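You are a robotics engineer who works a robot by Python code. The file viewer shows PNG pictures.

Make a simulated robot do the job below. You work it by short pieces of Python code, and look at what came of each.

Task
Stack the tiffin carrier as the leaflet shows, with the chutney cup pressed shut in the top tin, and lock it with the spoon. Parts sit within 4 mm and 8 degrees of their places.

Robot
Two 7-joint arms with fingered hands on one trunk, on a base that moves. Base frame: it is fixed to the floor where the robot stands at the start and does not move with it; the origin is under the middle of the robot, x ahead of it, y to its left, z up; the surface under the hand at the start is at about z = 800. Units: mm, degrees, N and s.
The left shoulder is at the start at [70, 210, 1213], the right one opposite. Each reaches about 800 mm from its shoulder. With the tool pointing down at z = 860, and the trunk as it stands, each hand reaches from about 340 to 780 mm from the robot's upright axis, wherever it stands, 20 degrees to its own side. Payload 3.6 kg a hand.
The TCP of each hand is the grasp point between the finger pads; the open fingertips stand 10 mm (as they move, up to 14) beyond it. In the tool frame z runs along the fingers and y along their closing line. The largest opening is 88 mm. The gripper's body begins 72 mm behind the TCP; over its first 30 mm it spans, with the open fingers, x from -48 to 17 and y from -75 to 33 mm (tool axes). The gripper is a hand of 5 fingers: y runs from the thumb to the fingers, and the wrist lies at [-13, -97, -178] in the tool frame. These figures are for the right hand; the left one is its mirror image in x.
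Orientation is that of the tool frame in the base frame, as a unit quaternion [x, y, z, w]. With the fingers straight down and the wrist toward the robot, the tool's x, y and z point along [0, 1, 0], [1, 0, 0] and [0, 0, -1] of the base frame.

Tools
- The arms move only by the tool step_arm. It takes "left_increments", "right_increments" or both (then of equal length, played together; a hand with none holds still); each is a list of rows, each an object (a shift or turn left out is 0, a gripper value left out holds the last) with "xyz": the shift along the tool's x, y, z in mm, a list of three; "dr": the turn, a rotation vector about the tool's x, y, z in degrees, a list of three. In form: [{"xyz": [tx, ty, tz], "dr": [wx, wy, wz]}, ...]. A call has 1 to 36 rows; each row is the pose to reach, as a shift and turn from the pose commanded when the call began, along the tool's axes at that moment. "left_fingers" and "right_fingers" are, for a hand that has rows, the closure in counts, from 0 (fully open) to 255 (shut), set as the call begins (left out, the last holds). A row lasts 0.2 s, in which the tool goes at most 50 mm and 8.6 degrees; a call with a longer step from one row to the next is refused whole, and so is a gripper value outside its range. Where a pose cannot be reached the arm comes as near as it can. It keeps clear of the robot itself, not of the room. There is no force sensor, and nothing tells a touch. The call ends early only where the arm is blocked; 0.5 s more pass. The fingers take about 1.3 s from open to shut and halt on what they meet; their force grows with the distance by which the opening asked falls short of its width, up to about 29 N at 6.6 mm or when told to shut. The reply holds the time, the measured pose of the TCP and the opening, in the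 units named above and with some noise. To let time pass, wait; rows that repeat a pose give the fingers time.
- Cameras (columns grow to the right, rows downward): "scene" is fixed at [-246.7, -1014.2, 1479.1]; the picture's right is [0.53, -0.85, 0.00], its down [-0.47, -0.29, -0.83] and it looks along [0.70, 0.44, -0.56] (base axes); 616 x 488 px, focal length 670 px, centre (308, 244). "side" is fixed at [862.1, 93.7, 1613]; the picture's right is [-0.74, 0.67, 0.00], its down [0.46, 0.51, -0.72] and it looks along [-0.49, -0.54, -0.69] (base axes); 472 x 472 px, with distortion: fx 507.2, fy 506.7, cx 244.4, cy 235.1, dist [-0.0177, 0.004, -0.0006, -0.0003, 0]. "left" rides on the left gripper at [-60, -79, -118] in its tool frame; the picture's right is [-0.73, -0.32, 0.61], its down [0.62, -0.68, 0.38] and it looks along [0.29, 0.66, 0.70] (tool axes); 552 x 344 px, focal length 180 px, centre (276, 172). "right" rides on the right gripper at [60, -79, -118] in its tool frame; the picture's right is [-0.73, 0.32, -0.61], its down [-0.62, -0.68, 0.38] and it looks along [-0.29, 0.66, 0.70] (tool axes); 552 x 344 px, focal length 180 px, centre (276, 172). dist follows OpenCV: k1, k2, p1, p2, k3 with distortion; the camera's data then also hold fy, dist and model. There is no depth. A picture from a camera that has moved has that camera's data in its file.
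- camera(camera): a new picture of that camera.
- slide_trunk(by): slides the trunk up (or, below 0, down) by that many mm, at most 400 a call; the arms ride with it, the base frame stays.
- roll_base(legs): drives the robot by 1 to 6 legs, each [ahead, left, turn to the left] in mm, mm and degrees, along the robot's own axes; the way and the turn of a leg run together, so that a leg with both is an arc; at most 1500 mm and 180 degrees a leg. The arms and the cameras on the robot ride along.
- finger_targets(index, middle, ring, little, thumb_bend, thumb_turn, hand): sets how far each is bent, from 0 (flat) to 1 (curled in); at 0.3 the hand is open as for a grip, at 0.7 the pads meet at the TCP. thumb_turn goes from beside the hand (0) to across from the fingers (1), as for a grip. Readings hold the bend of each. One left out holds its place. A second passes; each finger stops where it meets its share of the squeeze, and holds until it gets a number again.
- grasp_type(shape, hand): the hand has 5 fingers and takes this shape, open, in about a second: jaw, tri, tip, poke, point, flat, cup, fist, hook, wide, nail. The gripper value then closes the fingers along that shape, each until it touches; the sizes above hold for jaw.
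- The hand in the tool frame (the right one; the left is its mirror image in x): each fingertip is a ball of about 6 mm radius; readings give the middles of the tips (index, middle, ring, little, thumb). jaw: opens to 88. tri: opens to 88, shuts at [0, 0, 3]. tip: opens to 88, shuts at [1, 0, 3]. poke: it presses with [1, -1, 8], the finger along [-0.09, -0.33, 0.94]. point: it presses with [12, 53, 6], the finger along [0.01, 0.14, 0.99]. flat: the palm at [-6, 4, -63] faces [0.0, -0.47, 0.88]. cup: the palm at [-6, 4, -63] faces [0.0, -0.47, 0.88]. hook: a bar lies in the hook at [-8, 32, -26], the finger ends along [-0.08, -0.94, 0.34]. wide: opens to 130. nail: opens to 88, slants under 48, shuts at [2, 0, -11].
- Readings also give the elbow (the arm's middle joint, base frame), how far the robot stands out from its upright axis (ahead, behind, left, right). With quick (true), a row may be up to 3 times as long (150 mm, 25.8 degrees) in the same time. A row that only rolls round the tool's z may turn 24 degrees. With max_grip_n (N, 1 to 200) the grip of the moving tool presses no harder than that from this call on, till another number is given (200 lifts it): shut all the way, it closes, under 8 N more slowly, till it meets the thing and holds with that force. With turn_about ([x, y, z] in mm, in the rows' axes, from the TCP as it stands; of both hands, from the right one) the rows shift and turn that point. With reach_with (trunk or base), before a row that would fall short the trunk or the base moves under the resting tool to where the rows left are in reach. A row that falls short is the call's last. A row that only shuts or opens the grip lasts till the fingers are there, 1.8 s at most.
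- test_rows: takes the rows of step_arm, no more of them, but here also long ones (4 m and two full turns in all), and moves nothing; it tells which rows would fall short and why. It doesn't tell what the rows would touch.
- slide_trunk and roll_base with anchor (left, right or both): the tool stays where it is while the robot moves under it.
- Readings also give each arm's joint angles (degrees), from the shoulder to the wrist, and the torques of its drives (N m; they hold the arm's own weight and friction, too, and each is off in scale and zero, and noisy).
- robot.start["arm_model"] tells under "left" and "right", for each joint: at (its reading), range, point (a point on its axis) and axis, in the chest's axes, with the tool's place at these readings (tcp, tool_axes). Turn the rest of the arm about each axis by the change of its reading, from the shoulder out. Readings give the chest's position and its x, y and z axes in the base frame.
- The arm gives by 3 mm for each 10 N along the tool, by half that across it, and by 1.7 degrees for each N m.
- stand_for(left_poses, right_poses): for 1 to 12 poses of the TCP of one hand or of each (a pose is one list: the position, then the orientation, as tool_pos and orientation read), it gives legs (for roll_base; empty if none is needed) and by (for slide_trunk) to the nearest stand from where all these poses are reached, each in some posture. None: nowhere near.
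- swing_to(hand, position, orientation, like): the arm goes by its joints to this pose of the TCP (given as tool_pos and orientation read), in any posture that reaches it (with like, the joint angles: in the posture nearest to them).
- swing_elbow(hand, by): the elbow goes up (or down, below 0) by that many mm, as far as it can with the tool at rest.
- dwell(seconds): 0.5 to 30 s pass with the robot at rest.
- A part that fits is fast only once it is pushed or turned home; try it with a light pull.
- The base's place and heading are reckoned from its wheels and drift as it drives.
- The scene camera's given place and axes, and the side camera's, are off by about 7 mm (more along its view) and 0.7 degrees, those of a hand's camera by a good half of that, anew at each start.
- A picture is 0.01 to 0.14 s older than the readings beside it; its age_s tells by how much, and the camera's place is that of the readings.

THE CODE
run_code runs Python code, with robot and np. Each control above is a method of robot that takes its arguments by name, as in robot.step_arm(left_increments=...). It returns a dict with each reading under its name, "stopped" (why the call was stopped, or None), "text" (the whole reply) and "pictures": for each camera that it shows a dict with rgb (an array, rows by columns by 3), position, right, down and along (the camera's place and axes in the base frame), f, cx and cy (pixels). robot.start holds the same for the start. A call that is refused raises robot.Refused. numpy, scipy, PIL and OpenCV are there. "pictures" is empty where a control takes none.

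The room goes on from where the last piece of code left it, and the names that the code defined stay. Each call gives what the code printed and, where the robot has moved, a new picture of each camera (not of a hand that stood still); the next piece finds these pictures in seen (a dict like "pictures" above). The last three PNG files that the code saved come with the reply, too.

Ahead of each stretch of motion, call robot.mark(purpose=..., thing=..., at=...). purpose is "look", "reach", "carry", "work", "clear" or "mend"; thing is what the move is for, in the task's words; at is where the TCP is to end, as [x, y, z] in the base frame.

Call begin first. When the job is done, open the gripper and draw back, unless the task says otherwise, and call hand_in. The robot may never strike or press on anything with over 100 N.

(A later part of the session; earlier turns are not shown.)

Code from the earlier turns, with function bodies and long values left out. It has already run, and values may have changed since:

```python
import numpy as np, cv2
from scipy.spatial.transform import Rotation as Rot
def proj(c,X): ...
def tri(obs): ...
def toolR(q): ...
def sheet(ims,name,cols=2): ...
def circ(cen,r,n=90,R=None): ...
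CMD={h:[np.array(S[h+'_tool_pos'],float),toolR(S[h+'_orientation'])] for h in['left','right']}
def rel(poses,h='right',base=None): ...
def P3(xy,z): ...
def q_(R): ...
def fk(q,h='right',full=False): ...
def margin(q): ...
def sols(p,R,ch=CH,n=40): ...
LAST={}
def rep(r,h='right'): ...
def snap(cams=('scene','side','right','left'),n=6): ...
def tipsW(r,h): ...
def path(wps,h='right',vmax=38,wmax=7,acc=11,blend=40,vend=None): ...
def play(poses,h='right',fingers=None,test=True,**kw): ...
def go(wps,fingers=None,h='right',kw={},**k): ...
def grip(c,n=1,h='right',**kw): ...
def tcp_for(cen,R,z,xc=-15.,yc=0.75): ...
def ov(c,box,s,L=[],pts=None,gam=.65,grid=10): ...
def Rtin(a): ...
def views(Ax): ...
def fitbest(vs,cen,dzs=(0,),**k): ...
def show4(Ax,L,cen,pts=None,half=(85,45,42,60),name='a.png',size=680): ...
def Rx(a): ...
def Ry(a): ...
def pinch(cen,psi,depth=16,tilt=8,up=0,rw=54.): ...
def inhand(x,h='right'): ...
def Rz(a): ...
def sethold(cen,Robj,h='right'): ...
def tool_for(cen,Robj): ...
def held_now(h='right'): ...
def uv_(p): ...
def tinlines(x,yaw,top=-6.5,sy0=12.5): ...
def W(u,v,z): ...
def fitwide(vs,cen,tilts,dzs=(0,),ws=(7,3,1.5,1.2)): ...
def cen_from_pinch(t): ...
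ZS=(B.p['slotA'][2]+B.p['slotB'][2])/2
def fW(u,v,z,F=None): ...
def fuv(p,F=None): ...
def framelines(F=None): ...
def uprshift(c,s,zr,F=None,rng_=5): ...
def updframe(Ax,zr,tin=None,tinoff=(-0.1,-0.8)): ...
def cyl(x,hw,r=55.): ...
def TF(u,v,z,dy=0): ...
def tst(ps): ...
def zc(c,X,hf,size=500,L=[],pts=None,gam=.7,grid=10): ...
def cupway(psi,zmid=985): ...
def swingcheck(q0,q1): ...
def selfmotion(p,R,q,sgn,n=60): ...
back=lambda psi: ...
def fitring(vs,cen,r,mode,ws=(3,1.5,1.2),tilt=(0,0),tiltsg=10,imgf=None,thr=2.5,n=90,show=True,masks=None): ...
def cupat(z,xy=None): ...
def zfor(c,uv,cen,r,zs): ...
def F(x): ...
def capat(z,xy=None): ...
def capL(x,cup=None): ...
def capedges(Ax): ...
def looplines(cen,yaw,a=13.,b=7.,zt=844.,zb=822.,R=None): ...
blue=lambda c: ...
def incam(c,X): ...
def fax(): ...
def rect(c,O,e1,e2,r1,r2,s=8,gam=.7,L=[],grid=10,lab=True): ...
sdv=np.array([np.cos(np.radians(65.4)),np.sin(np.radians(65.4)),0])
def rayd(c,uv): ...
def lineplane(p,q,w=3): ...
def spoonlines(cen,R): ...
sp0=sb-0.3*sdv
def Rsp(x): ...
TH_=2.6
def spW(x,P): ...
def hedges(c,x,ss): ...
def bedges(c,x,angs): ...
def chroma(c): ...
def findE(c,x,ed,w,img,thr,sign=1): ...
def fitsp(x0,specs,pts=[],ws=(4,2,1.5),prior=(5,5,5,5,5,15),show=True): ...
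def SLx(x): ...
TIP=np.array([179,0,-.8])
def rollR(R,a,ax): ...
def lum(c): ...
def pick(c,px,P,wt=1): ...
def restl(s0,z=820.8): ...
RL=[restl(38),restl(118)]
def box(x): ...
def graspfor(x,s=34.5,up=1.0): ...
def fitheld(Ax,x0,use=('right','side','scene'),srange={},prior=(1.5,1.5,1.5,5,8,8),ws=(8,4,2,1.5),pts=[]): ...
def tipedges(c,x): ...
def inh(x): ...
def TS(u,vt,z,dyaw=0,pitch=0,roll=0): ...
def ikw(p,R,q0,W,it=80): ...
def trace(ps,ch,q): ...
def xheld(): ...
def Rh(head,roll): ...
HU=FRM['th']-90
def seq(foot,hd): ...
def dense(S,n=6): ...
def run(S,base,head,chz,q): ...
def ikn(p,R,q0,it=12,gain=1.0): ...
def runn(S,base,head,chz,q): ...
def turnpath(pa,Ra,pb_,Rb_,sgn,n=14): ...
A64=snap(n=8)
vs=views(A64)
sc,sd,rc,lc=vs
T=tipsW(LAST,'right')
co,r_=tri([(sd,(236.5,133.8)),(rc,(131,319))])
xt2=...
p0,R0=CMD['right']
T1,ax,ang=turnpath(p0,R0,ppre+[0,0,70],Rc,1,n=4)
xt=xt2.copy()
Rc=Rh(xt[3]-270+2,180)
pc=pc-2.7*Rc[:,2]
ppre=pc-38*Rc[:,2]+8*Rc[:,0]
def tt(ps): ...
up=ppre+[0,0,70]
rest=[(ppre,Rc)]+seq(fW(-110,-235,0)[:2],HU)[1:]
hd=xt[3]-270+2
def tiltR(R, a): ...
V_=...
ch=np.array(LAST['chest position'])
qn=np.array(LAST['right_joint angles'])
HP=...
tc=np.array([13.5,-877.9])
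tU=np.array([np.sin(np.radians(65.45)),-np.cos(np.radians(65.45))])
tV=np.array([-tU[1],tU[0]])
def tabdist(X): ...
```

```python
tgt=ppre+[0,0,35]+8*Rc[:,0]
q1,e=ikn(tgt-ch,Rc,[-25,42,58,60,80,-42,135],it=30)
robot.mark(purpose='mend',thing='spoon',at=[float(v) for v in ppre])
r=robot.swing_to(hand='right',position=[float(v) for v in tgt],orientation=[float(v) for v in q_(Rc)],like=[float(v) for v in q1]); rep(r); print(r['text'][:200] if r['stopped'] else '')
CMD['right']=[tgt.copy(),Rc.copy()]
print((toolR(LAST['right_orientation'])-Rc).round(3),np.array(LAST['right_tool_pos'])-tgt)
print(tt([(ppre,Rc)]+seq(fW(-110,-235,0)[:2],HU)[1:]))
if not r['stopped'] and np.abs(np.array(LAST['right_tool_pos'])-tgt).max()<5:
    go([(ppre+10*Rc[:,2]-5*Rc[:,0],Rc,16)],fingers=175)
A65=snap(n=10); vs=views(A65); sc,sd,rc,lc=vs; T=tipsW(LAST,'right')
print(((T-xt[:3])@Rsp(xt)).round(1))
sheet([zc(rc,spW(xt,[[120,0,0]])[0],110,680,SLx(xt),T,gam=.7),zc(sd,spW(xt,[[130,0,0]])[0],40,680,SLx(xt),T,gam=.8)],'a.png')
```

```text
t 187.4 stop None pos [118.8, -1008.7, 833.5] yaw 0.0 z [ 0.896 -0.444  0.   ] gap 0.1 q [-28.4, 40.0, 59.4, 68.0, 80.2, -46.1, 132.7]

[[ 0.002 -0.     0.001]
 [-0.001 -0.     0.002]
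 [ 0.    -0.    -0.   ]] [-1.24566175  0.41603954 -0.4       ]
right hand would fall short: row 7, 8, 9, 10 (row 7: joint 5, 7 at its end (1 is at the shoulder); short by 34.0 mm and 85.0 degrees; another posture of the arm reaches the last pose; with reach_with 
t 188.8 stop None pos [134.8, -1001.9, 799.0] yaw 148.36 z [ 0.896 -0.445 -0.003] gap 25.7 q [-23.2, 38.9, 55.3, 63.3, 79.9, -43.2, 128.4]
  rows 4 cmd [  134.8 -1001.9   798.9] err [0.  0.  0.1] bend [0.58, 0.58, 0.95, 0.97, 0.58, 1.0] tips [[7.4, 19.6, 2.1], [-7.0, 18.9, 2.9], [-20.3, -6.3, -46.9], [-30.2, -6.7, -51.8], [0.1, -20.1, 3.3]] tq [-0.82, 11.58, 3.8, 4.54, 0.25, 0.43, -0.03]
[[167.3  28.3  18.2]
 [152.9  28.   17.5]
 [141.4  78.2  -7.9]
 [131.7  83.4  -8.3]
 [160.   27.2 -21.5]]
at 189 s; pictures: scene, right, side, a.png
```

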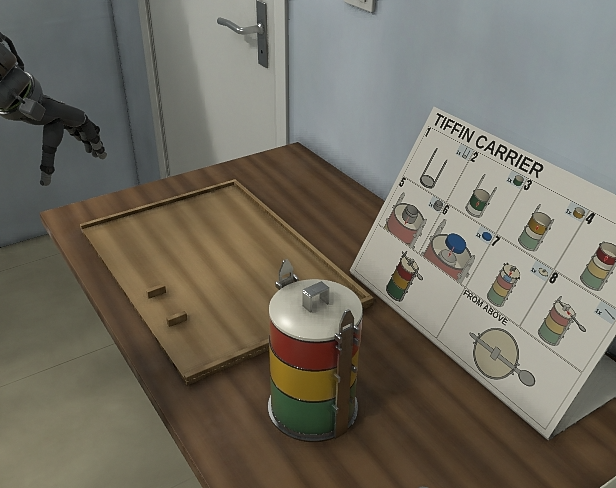

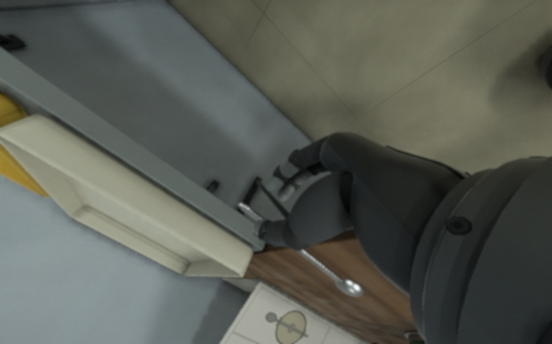

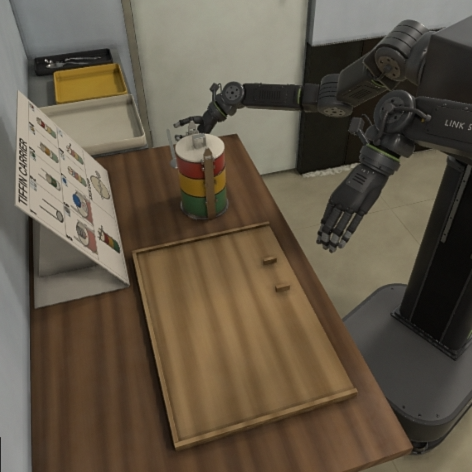

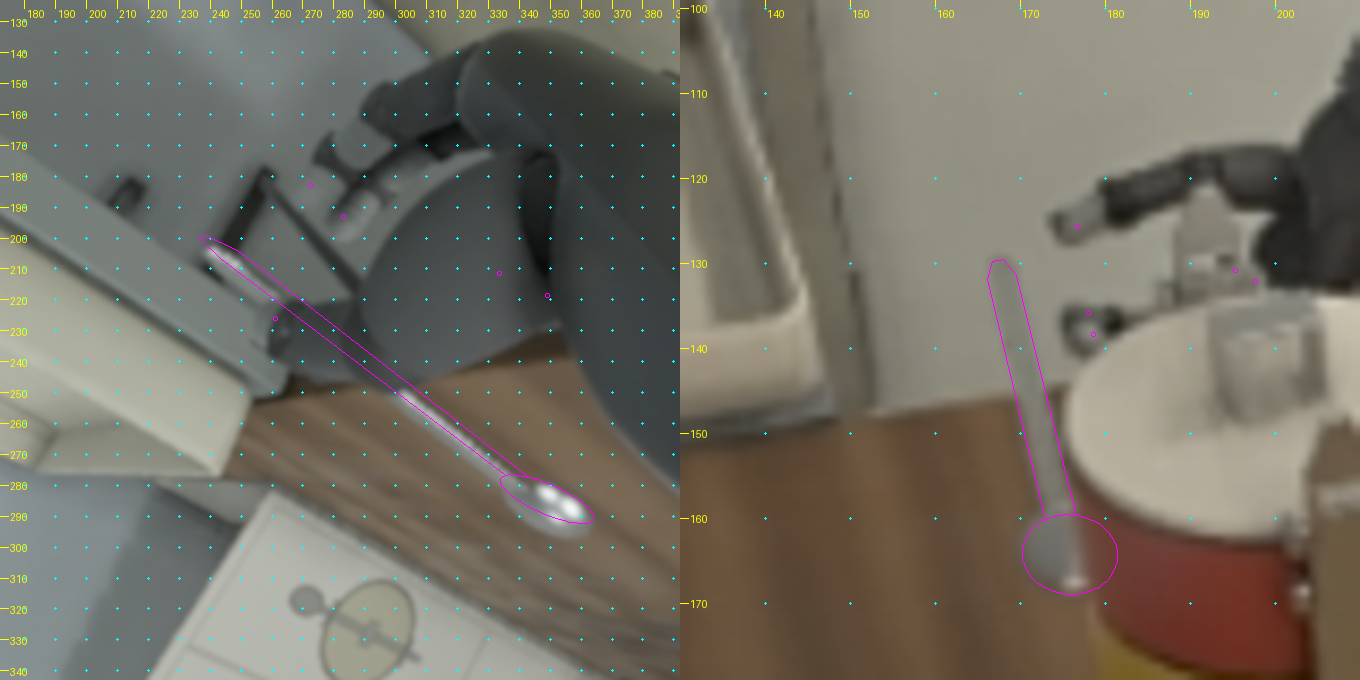

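```python
sheet([zc(rc,spW(xt,[[165,0,0]])[0],25,680,SLx(xt),T,gam=.8),zc(rc,spW(xt,[[40,0,0]])[0],40,680,SLx(xt),T,gam=.8),zc(sd,T[4],14,680,SLx(xt),T,gam=.9)],'a.png')
p0,R0=CMD['right']
for hd in (HU,HU+20,HU-20):
  for ft in [(-110,-235),(-40,-215)]:
    foot=fW(*ft,0)[:2]
    S=[(pc,Rc),(pc+[0,0,60],Rc),(P3(foot,985),Rh(hd,90)),(P3(foot,855),Rh(hd,90)),(P3(foot,890),Rh(hd,90))]
    for nm,tail in {'direct':[(fW(-3,-222,ZS),Rh(HU,0))],'up first':[(P3(foot,ZS),Rh(hd,90)),(fW(-3,-222,ZS),Rh(HU,0))],'roll first':[(P3(foot,930),Rh(hd,0)),(fW(-3,-222,ZS),Rh(HU,0))]}.items():
        print(round(hd),ft,nm,'|',tt(S+tail+[(fW(-3,-76,ZS),Rh(HU,0)),(fW(-40,-135,ZS),Rh(HU,0))])[:130])
```

```text
-21 (-110, -235) direct | right hand would fall short: row 6, 7, 8 (row 6: joint 5, 7 at its end (1 is at the shoulder); short by 44.0 mm and 84.0 degrees; 
-21 (-110, -235) up first | right hand would fall short: row 7, 8, 9 (row 7: joint 6, 7 at its end (1 is at the shoulder); short by 62.0 mm and 155.0 degrees;
-21 (-110, -235) roll first | right hand would fall short: row 6, 7, 8, 9 (row 6: joint 5, 7 at its end (1 is at the shoulder); short by 13.0 mm and 79.0 degree
-21 (-40, -215) direct | right hand would fall short: row 6, 7, 8 (row 6: joint 6, 7 at its end (1 is at the shoulder); short by 51.0 mm and 141.0 degrees;
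-21 (-40, -215) up first | right hand would fall short: row 7, 8, 9 (row 7: joint 6, 7 at its end (1 is at the shoulder); short by 22.0 mm and 158.0 degrees;
-21 (-40, -215) roll first | right hand would fall short: row 6, 7, 8, 9 (row 6: joint 5, 7 at its end (1 is at the shoulder); short by 14.0 mm and 78.0 degree
-1 (-110, -235) direct | right hand would fall short: row 6, 7, 8 (row 6: joint 5, 7 at its end (1 is at the shoulder); short by 41.0 mm and 78.0 degrees; 
-1 (-110, -235) up first | right hand would fall short: row 7, 8, 9 (row 7: joint 5, 7 at its end (1 is at the shoulder); short by 33.0 mm and 82.0 degrees; 
-1 (-110, -235) roll first | right hand would fall short: row 6, 7, 8, 9 (row 6: joint 5, 6 at its end (1 is at the shoulder); short by 13.0 mm and 90.0 degree
-1 (-40, -215) direct | right hand would fall short: row 6, 7, 8 (row 6: joint 5, 7 at its end (1 is at the shoulder); short by 29.0 mm and 78.0 degrees; 
-1 (-40, -215) up first | right hand would fall short: row 7, 8, 9 (row 7: joint 5, 7 at its end (1 is at the shoulder); short by 11.0 mm and 82.0 degrees; 
-1 (-40, -215) roll first | right hand would fall short: row 6, 7, 8, 9 (row 6: joint 5, 6, 7 at its end (1 is at the shoulder); short by 14.0 mm and 84.0 deg
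-41 (-110, -235) direct | right hand would fall short: row 6, 7, 8 (row 6: joint 6, 7 at its end (1 is at the shoulder); short by 93.0 mm and 178.0 degrees;
-41 (-110, -235) up first | right hand would fall short: row 7, 8, 9 (row 7: joint 6, 7 at its end (1 is at the shoulder); short by 83.0 mm and 208.0 degrees;
-41 (-110, -235) roll first | right hand would fall short: row 6, 7, 8, 9 (row 6: joint 6, 7 at its end (1 is at the shoulder); short by 21.0 mm and 132.0 degre
-41 (-40, -215) direct | right hand would fall short: row 6, 7, 8 (row 6: joint 6, 7 at its end (1 is at the shoulder); short by 66.0 mm and 183.0 degrees;
-41 (-40, -215) up first | right hand would fall short: row 7, 8, 9 (row 7: joint 1, 6 at its end (1 is at the shoulder); short by 12.0 mm and 93.0 degrees; 
-41 (-40, -215) roll first | right hand would fall short: row 6, 7, 8, 9 (row 6: joint 6, 7 at its end (1 is at the shoulder); short by 21.0 mm and 136.0 degre
at 189 s; pictures: scene, side, a.png
```

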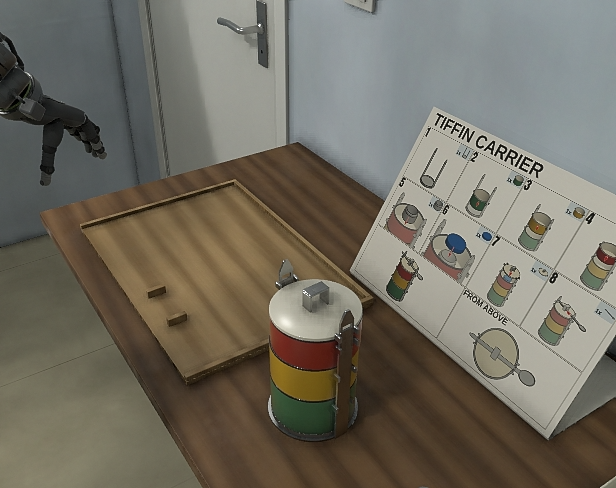

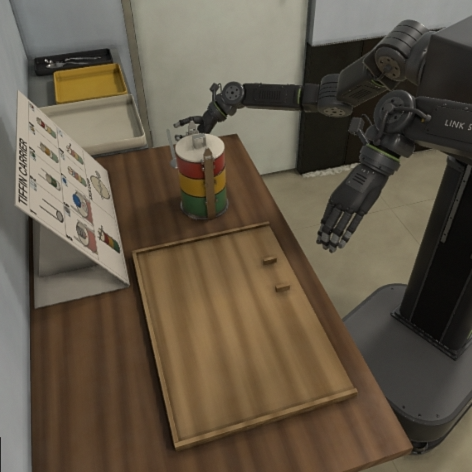

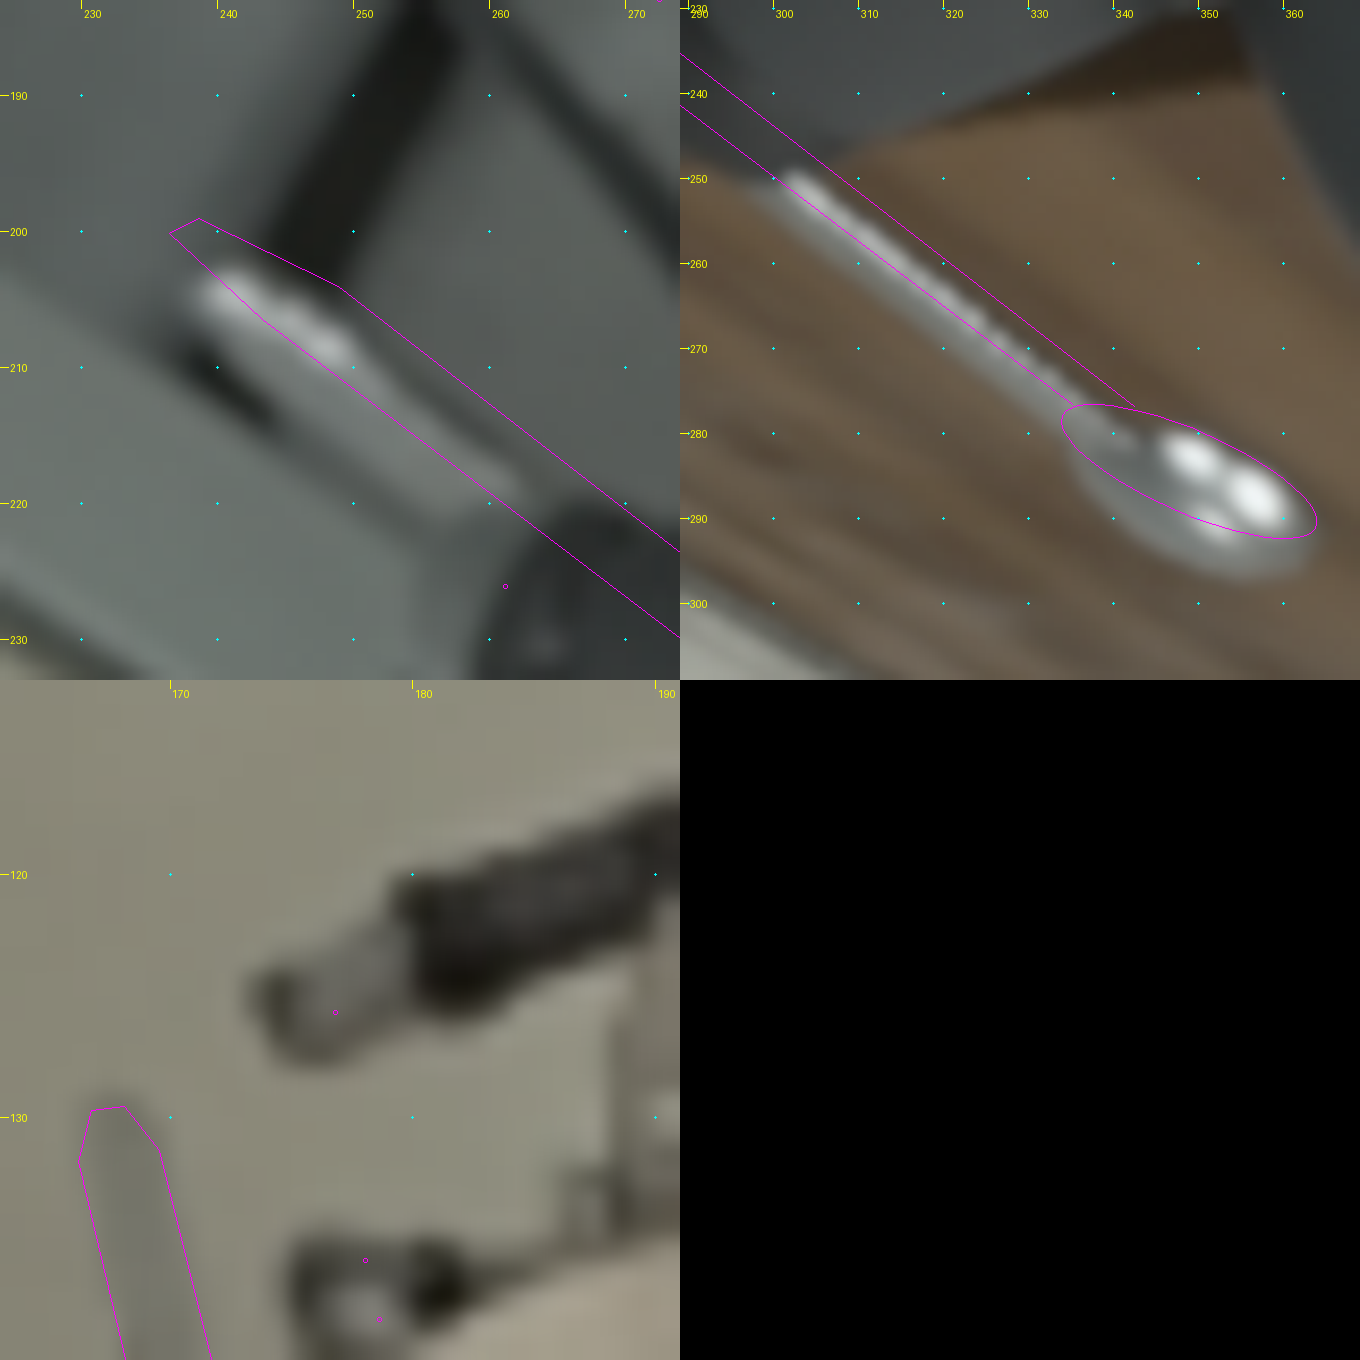

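```python
xt[2]=800.4
pc=spW(xt,[[155,0,-1.3]])[0]-3.0*Rc[:,2]; print(pc)
robot.mark(purpose='mend',thing='spoon',at=[float(v) for v in pc])
go([(pc,Rc,10)],fingers=205)
A66=snap(cams=('scene','side','right'),n=10); vs=views(A66); sc,sd,rc=vs; T=tipsW(LAST,'right')
print(((T-xt[:3])@Rsp(xt)).round(1))
sheet([zc(rc,spW(xt,[[155,0,0]])[0],35,680,SLx(xt)+box(xt),T,gam=.7),zc(sd,spW(xt,[[150,0,0]])[0],16,680,SLx(xt),T,gam=.8),zc(rc,spW(xt,[[40,0,0]])[0],45,680,SLx(xt)+box(xt),T,gam=.8)],'a.png')
```

```text
[  161.40149273 -1010.72761411   801.7       ]
t 190.2 stop None pos [160.0, -1010.2, 801.6] yaw 0.0 z [ 0.898 -0.44   0.   ] gap 15.2 q [-18.4, 42.0, 52.0, 58.8, 78.7, -42.5, 128.9]
  rows 4 cmd [  161.4 -1010.7   801.7] err [-1.4  0.5 -0.1] bend [0.61, 0.62, 0.95, 0.96, 0.63, 1.0] tips [[6.7, 14.4, 3.9], [-7.8, 14.1, 3.7], [-20.9, -6.1, -45.8], [-30.2, -6.7, -51.8], [-0.2, -15.1, 2.4]] tq [0.83, 13.52, 3.29, 4.23, 0.28, 0.38, -0.04]
[[161.8   0.3  13.2]
 [147.4   1.1  12.9]
 [136.3  51.1  -7.3]
 [127.3  57.5  -7.9]
 [155.    2.1 -16.3]]
at 190 s; pictures: scene, right, side, a.png
```

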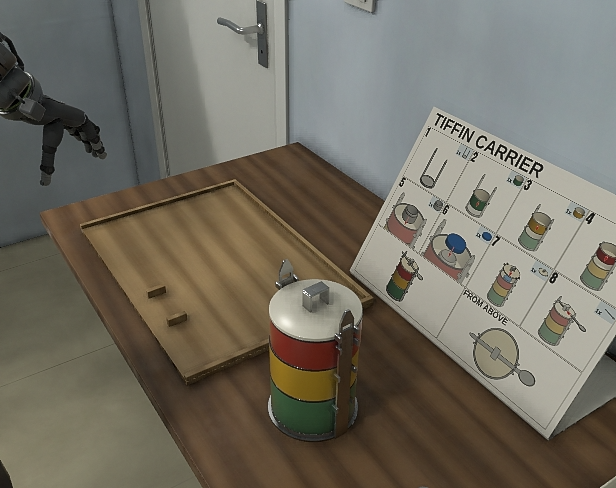

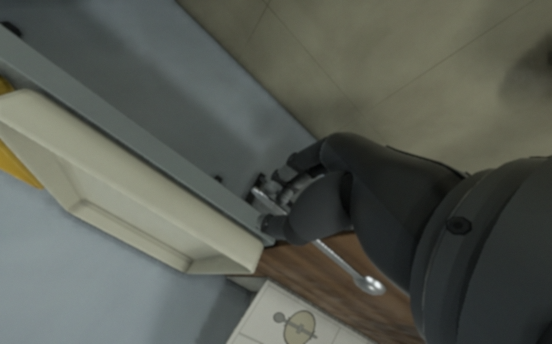

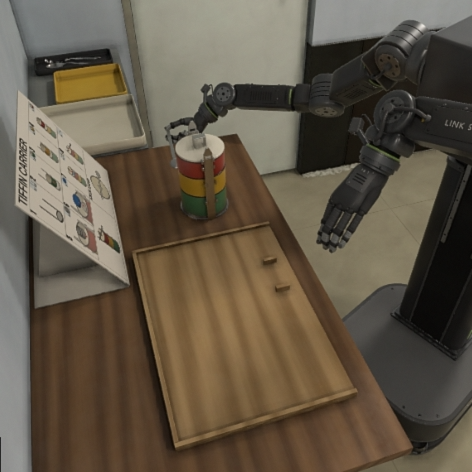

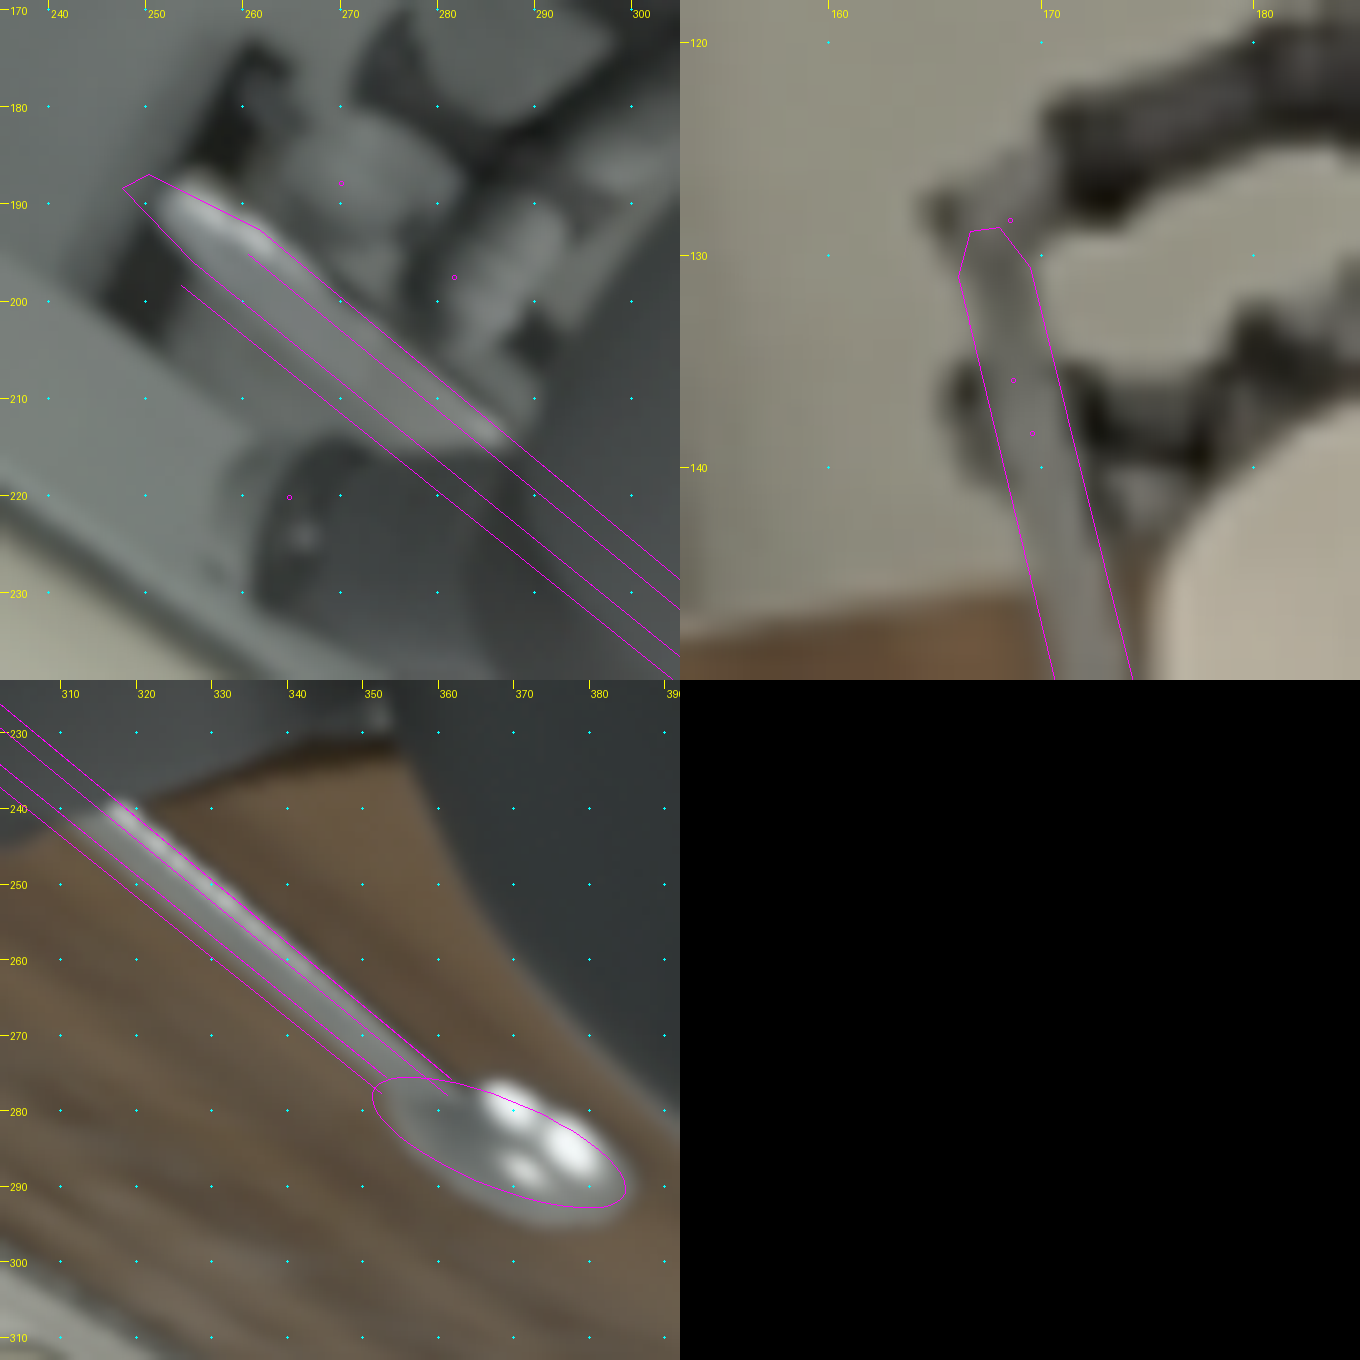

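```python
robot.mark(purpose='mend',thing='spoon',at=[float(v) for v in pc+[0,0,12]])
grip(255,1,max_grip_n=14)
A67=snap(cams=('side','right'),n=8); sd,rc=views(A67); T=tipsW(LAST,'right')
print(((T-xt[:3])@Rsp(xt)).round(1))
sheet([zc(rc,spW(xt,[[155,0,0]])[0],35,680,SLx(xt)+box(xt),T,gam=.7),zc(sd,spW(xt,[[110,0,0]])[0],28,680,SLx(xt),T,gam=.8),zc(rc,spW(xt,[[40,0,0]])[0],45,680,SLx(xt)+box(xt),T,gam=.8)],'a.png')
```

```text
t 191.5 stop None pos [160.0, -1010.2, 801.5] yaw -148.21 z [ 0.896 -0.445 -0.001] gap 0.0 q [-18.4, 42.0, 51.9, 58.8, 78.7, -42.6, 128.9]
  rows 1 cmd [  161.4 -1010.7   801.7] err [-1.4  0.5 -0.2] bend [0.7, 0.7, 0.97, 0.98, 0.7, 1.0] tips [[6.1, 5.1, 3.0], [-6.0, 4.6, 3.0], [-20.9, -6.3, -48.9], [-30.4, -6.9, -54.5], [-0.4, -5.8, 2.2]] tq [0.5, 12.99, 3.46, 4.65, 0.32, 0.45, -0.02]
[[161.3   1.3   4. ]
 [149.2   1.7   3.5]
 [136.2  54.1  -7.4]
 [126.9  60.   -8. ]
 [154.8   2.3  -6.9]]
at 191 s; pictures: scene, right, side, a.png
```

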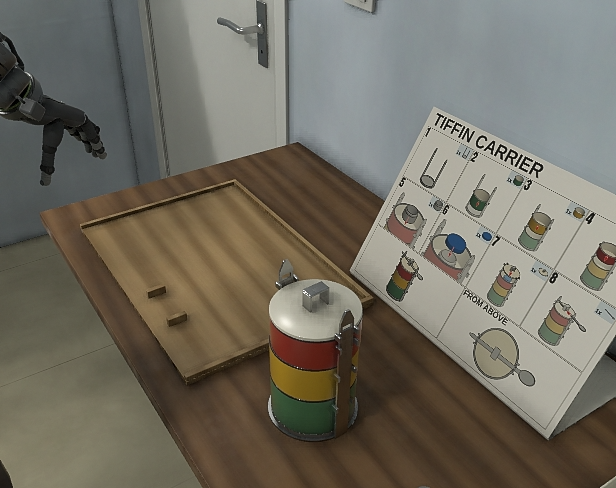

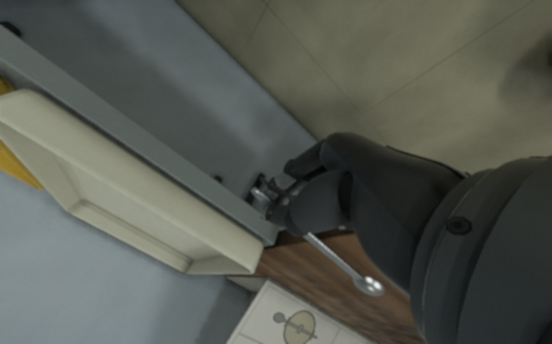

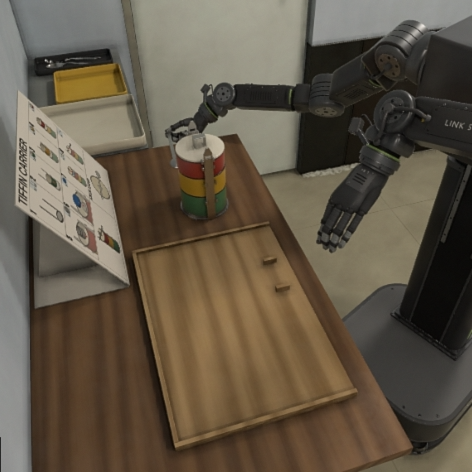

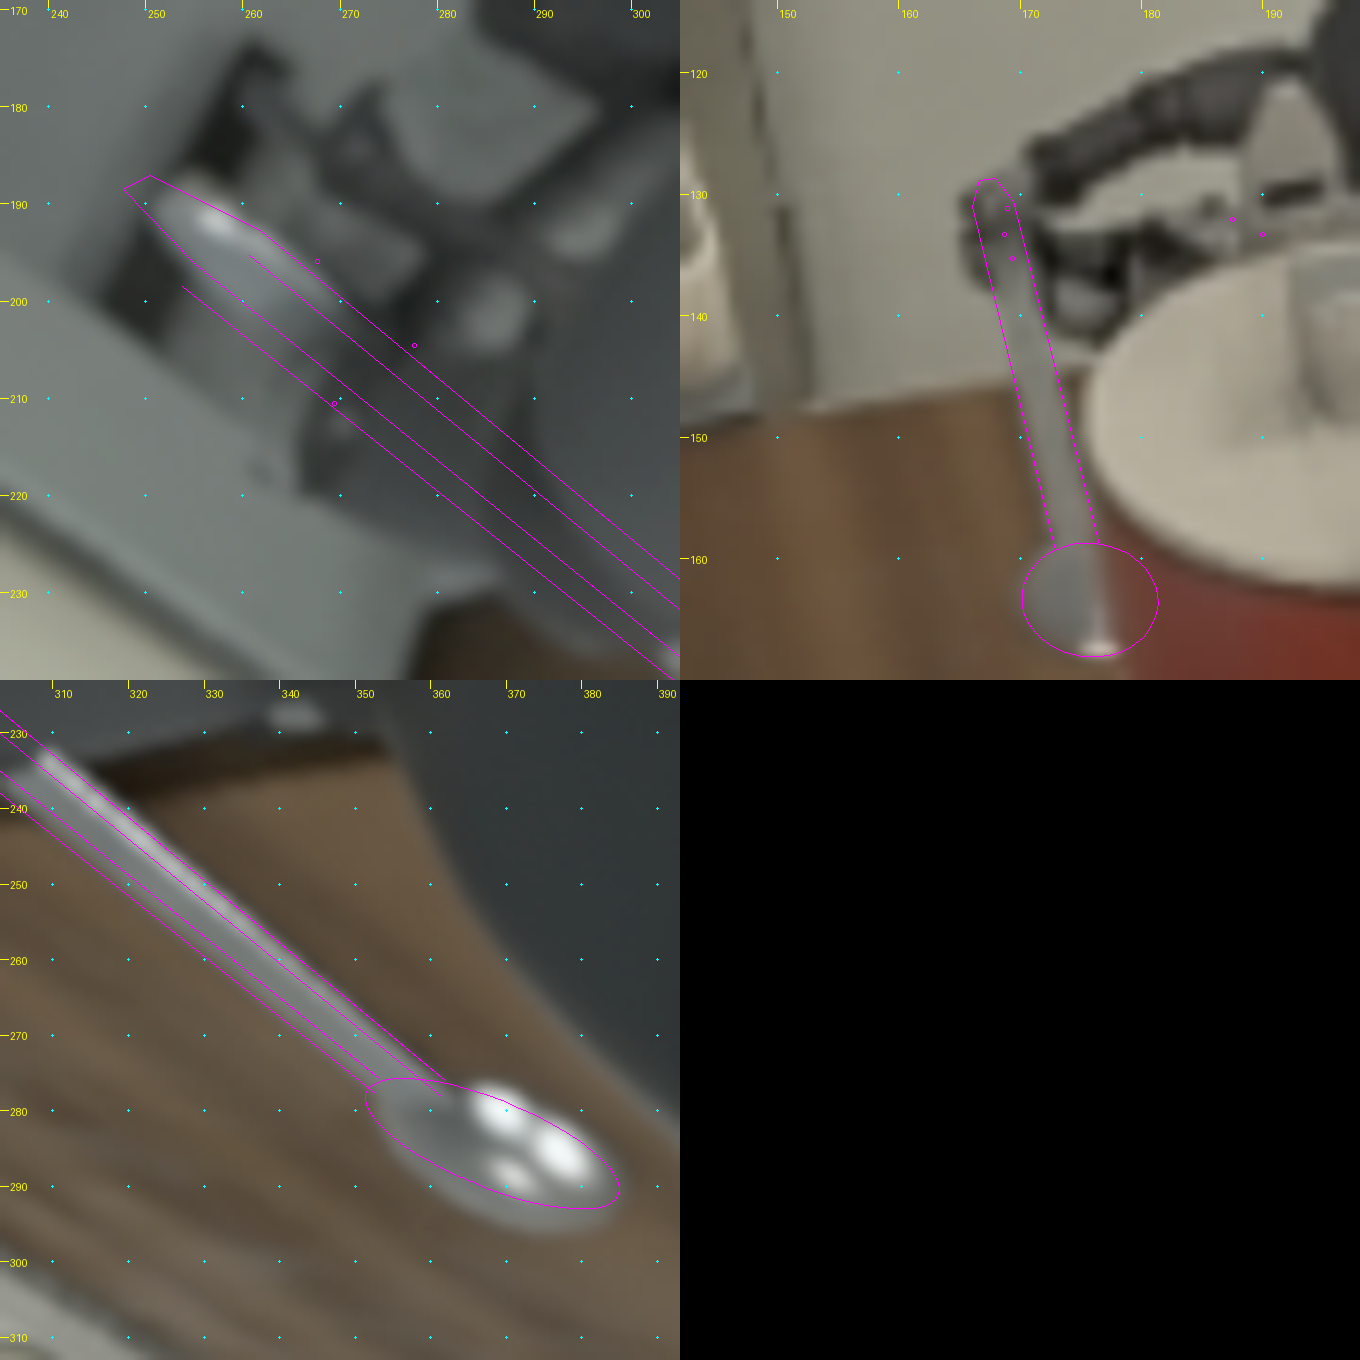

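```python
go([(pc+[0,0,15],Rc,6)])
A68=snap(cams=('side','right'),n=8); sd,rc=views(A68); T=tipsW(LAST,'right')
x1=xt+[0,0,15,0,0,0]
sheet([zc(rc,spW(x1,[[155,0,0]])[0],35,680,SLx(x1)+box(x1),T,gam=.7),zc(sd,spW(x1,[[110,0,0]])[0],28,680,SLx(x1),T,gam=.8),zc(rc,spW(x1,[[40,0,0]])[0],55,680,SLx(x1)+box(x1),T,gam=.8)],'a.png')
for ft in [(-125,-180),(-125,-160),(-130,-200)]:
    print(ft,[proj(c,fW(*ft,z))[0].round(0) for c in (sd,sc) for z in (800,857,1000)])
```

```text
t 192.7 stop None pos [161.8, -1009.9, 816.9] yaw -174.72 z [ 0.896 -0.443 -0.003] gap 0.0 q [-20.3, 42.4, 52.8, 61.9, 77.3, -43.4, 132.5]
  rows 4 cmd [  161.4 -1010.7   816.7] err [0.4 0.8 0.2] bend [0.7, 0.7, 1.0, 1.0, 0.7, 1.0] tips [[6.7, 3.3, 2.6], [-5.4, 5.3, 3.6], [-21.1, -5.0, -53.0], [-30.4, -6.3, -58.0], [0.7, -6.1, 2.4]] tq [0.1, 13.5, 3.99, 4.89, 0.4, 0.42, -0.03]
(-125, -180) [array([228., 154.]), array([227., 137.]), array([226.,  88.]), array([321., 562.]), array([323., 530.]), array([326., 436.])]
(-125, -160) [array([230., 158.]), array([230., 141.]), array([228.,  92.]), array([310., 548.]), array([311., 516.]), array([312., 422.])]
(-130, -200) [array([227., 150.]), array([226., 133.]), array([225.,  84.]), array([330., 580.]), array([331., 548.]), array([336., 453.])]
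at 193 s; pictures: scene, right, side, a.png
```

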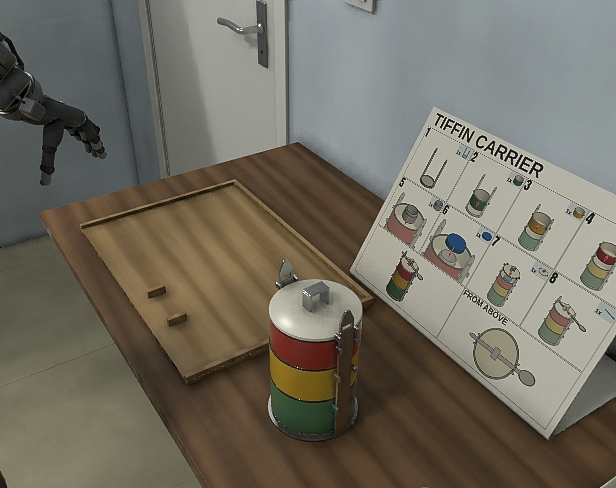

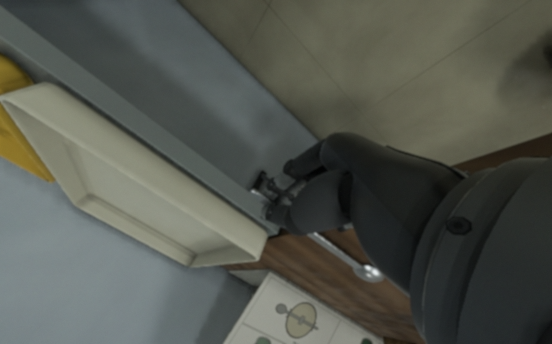

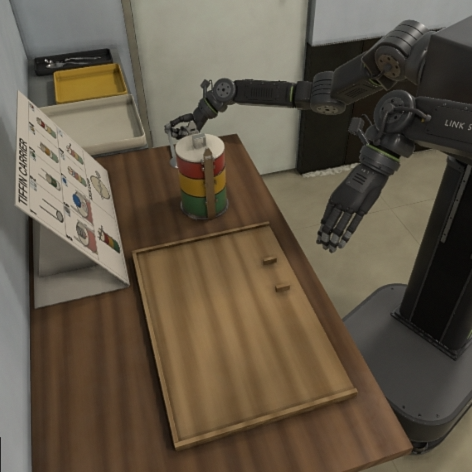

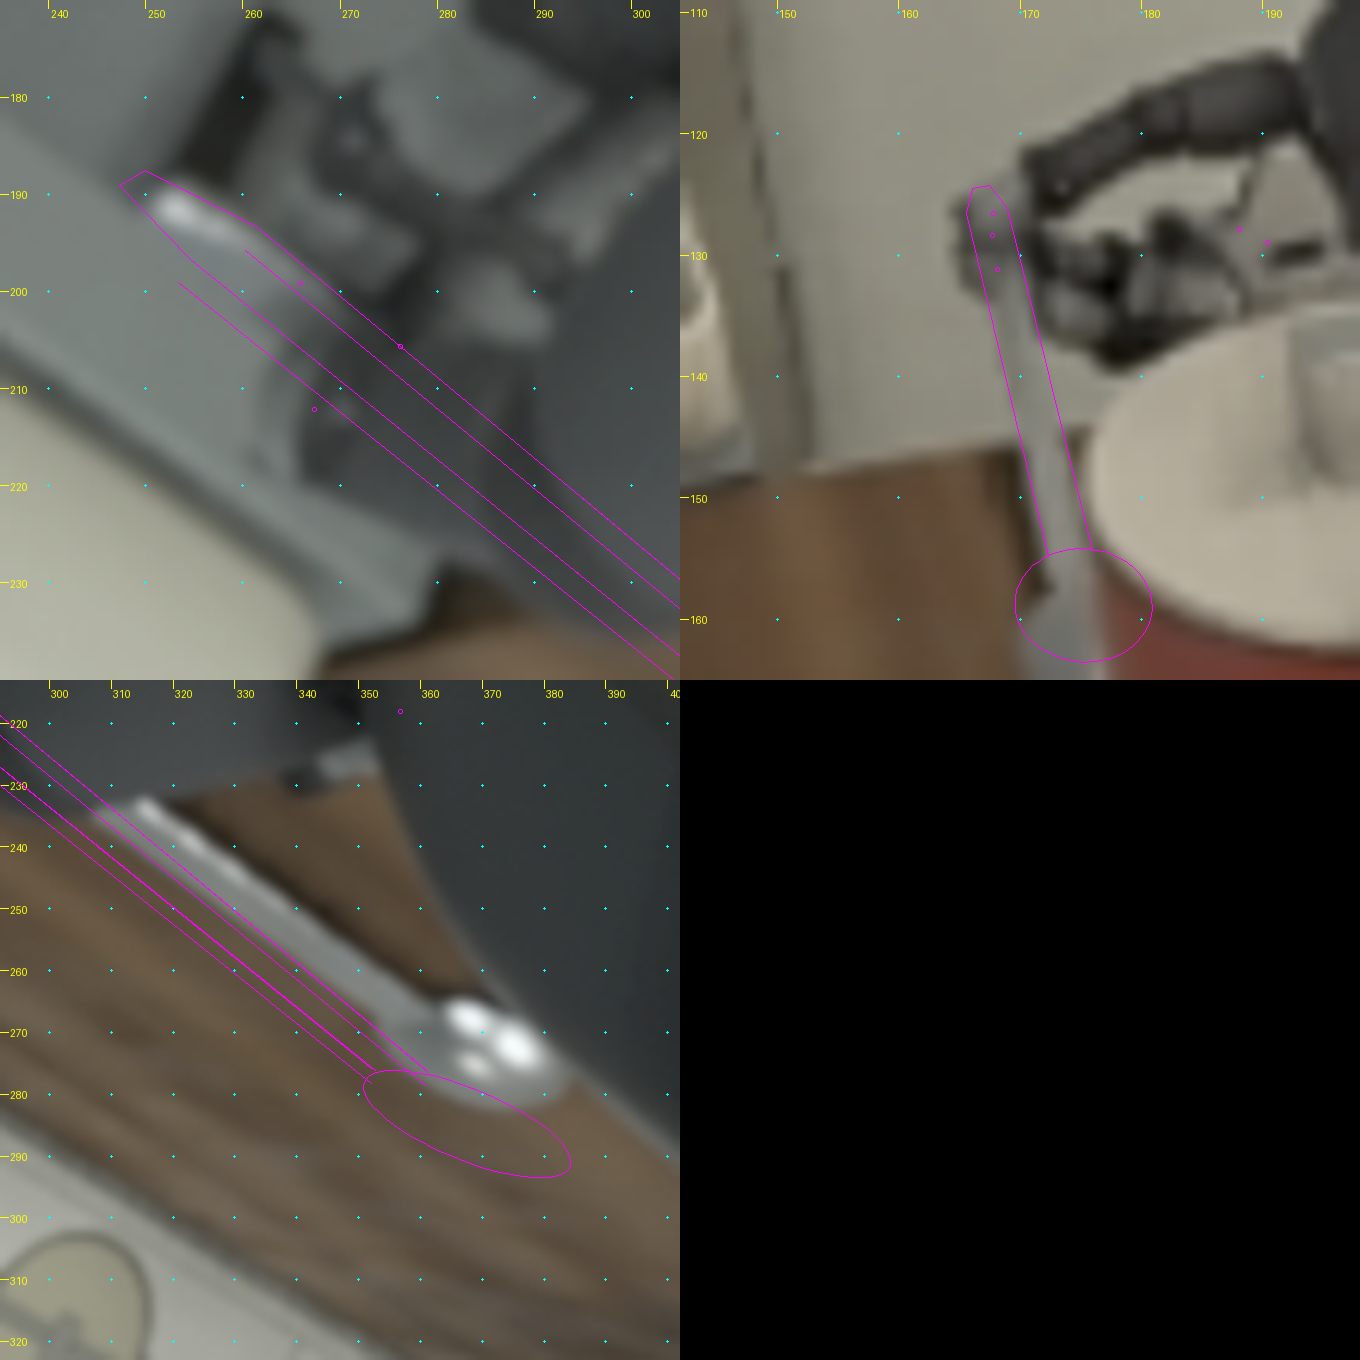

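```python
hd=xt[3]-270+2; p0,R0=CMD['right']
end0=pc-179*Rc[:,0]+2.5*Rc[:,2]; foot=fW(-125,-178,0); print(fuv(end0),end0)
w=[]
for th in (15,30,45,60,75,90):
    R=Rh(hd,180-th); f=np.clip((th-35)/55,0,1); f=f*f*(3-2*f)
    e=end0*(1-f)+P3(foot[:2],801.7)*f+[0,0,np.interp(th,[0,45,90],[15,22,13])]
    w.append((e+179*R[:,0]-2.5*R[:,2],R))
ps=path(w,vmax=30,wmax=6,acc=8,blend=20); print(len(ps),tst(ps))
print([int(tabdist(p+HP@R.T)) for p,R in ps])
robot.mark(purpose='mend',thing='spoon',at=[float(v) for v in w[-1][0]])
play(ps)
A69=snap(cams=('scene','side','right'),n=10); sc,sd,rc=views(A69); T=tipsW(LAST,'right')
def xfrom(c,Ro): return np.r_[c,Rot.from_matrix(Ro).as_euler('ZYX',degrees=True)]
def SLR(c,Ro): return spoonlines(c,Ro)+[np.array(c)+np.array([[22,y,z],[169,y,z]])@Ro.T for y in(-5,5) for z in(-TH_,)]
# nominal hold: spoon x = tool x, spoon z = tool y
RH=np.array([[1.,0,0],[0,0,1],[0,-1,0]])
p,R=CMD['right']; Ro=R@RH; c=p+R@np.array([-157,1.0,2.5])
sheet([zc(rc,c+Ro@[70,0,0],110,680,SLR(c,Ro),T,gam=.7),zc(sd,c+Ro@[80,0,0],45,680,SLR(c,Ro),T,gam=.8),zc(sc,c+Ro@[130,0,0],60,680,SLR(c,Ro),T,gam=.8)],'a.png')
```

```text
[  17.69 -165.21] [ 243.46085868 -851.6254128   801.7       ]
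19 every row is in reach
[8, 8, 9, 16, 23, 35, 48, 61, 75, 88, 99, 110, 119, 127, 135, 140, 144, 146, 147]
t 197.2 stop None pos [103.8, -812.8, 994.3] yaw -116.66 z [ 0.894 -0.449 -0.003] gap 0.0 q [-34.1, 1.9, 52.3, 136.3, -26.2, -36.3, 140.1]
  rows 19 cmd [ 103.5 -811.   993.7] err [ 0.3 -1.8  0.6] bend [0.7, 0.71, 1.0, 1.0, 0.7, 1.0] tips [[6.4, 5.4, 4.1], [-8.9, 2.7, 3.5], [-21.3, -4.6, -54.8], [-30.4, -4.6, -59.7], [0.7, -6.1, 2.4]] tq [-2.54, 4.45, 2.46, 5.63, -0.41, 0.49, -0.07]
at 197 s; pictures: scene, right, side, a.png
```

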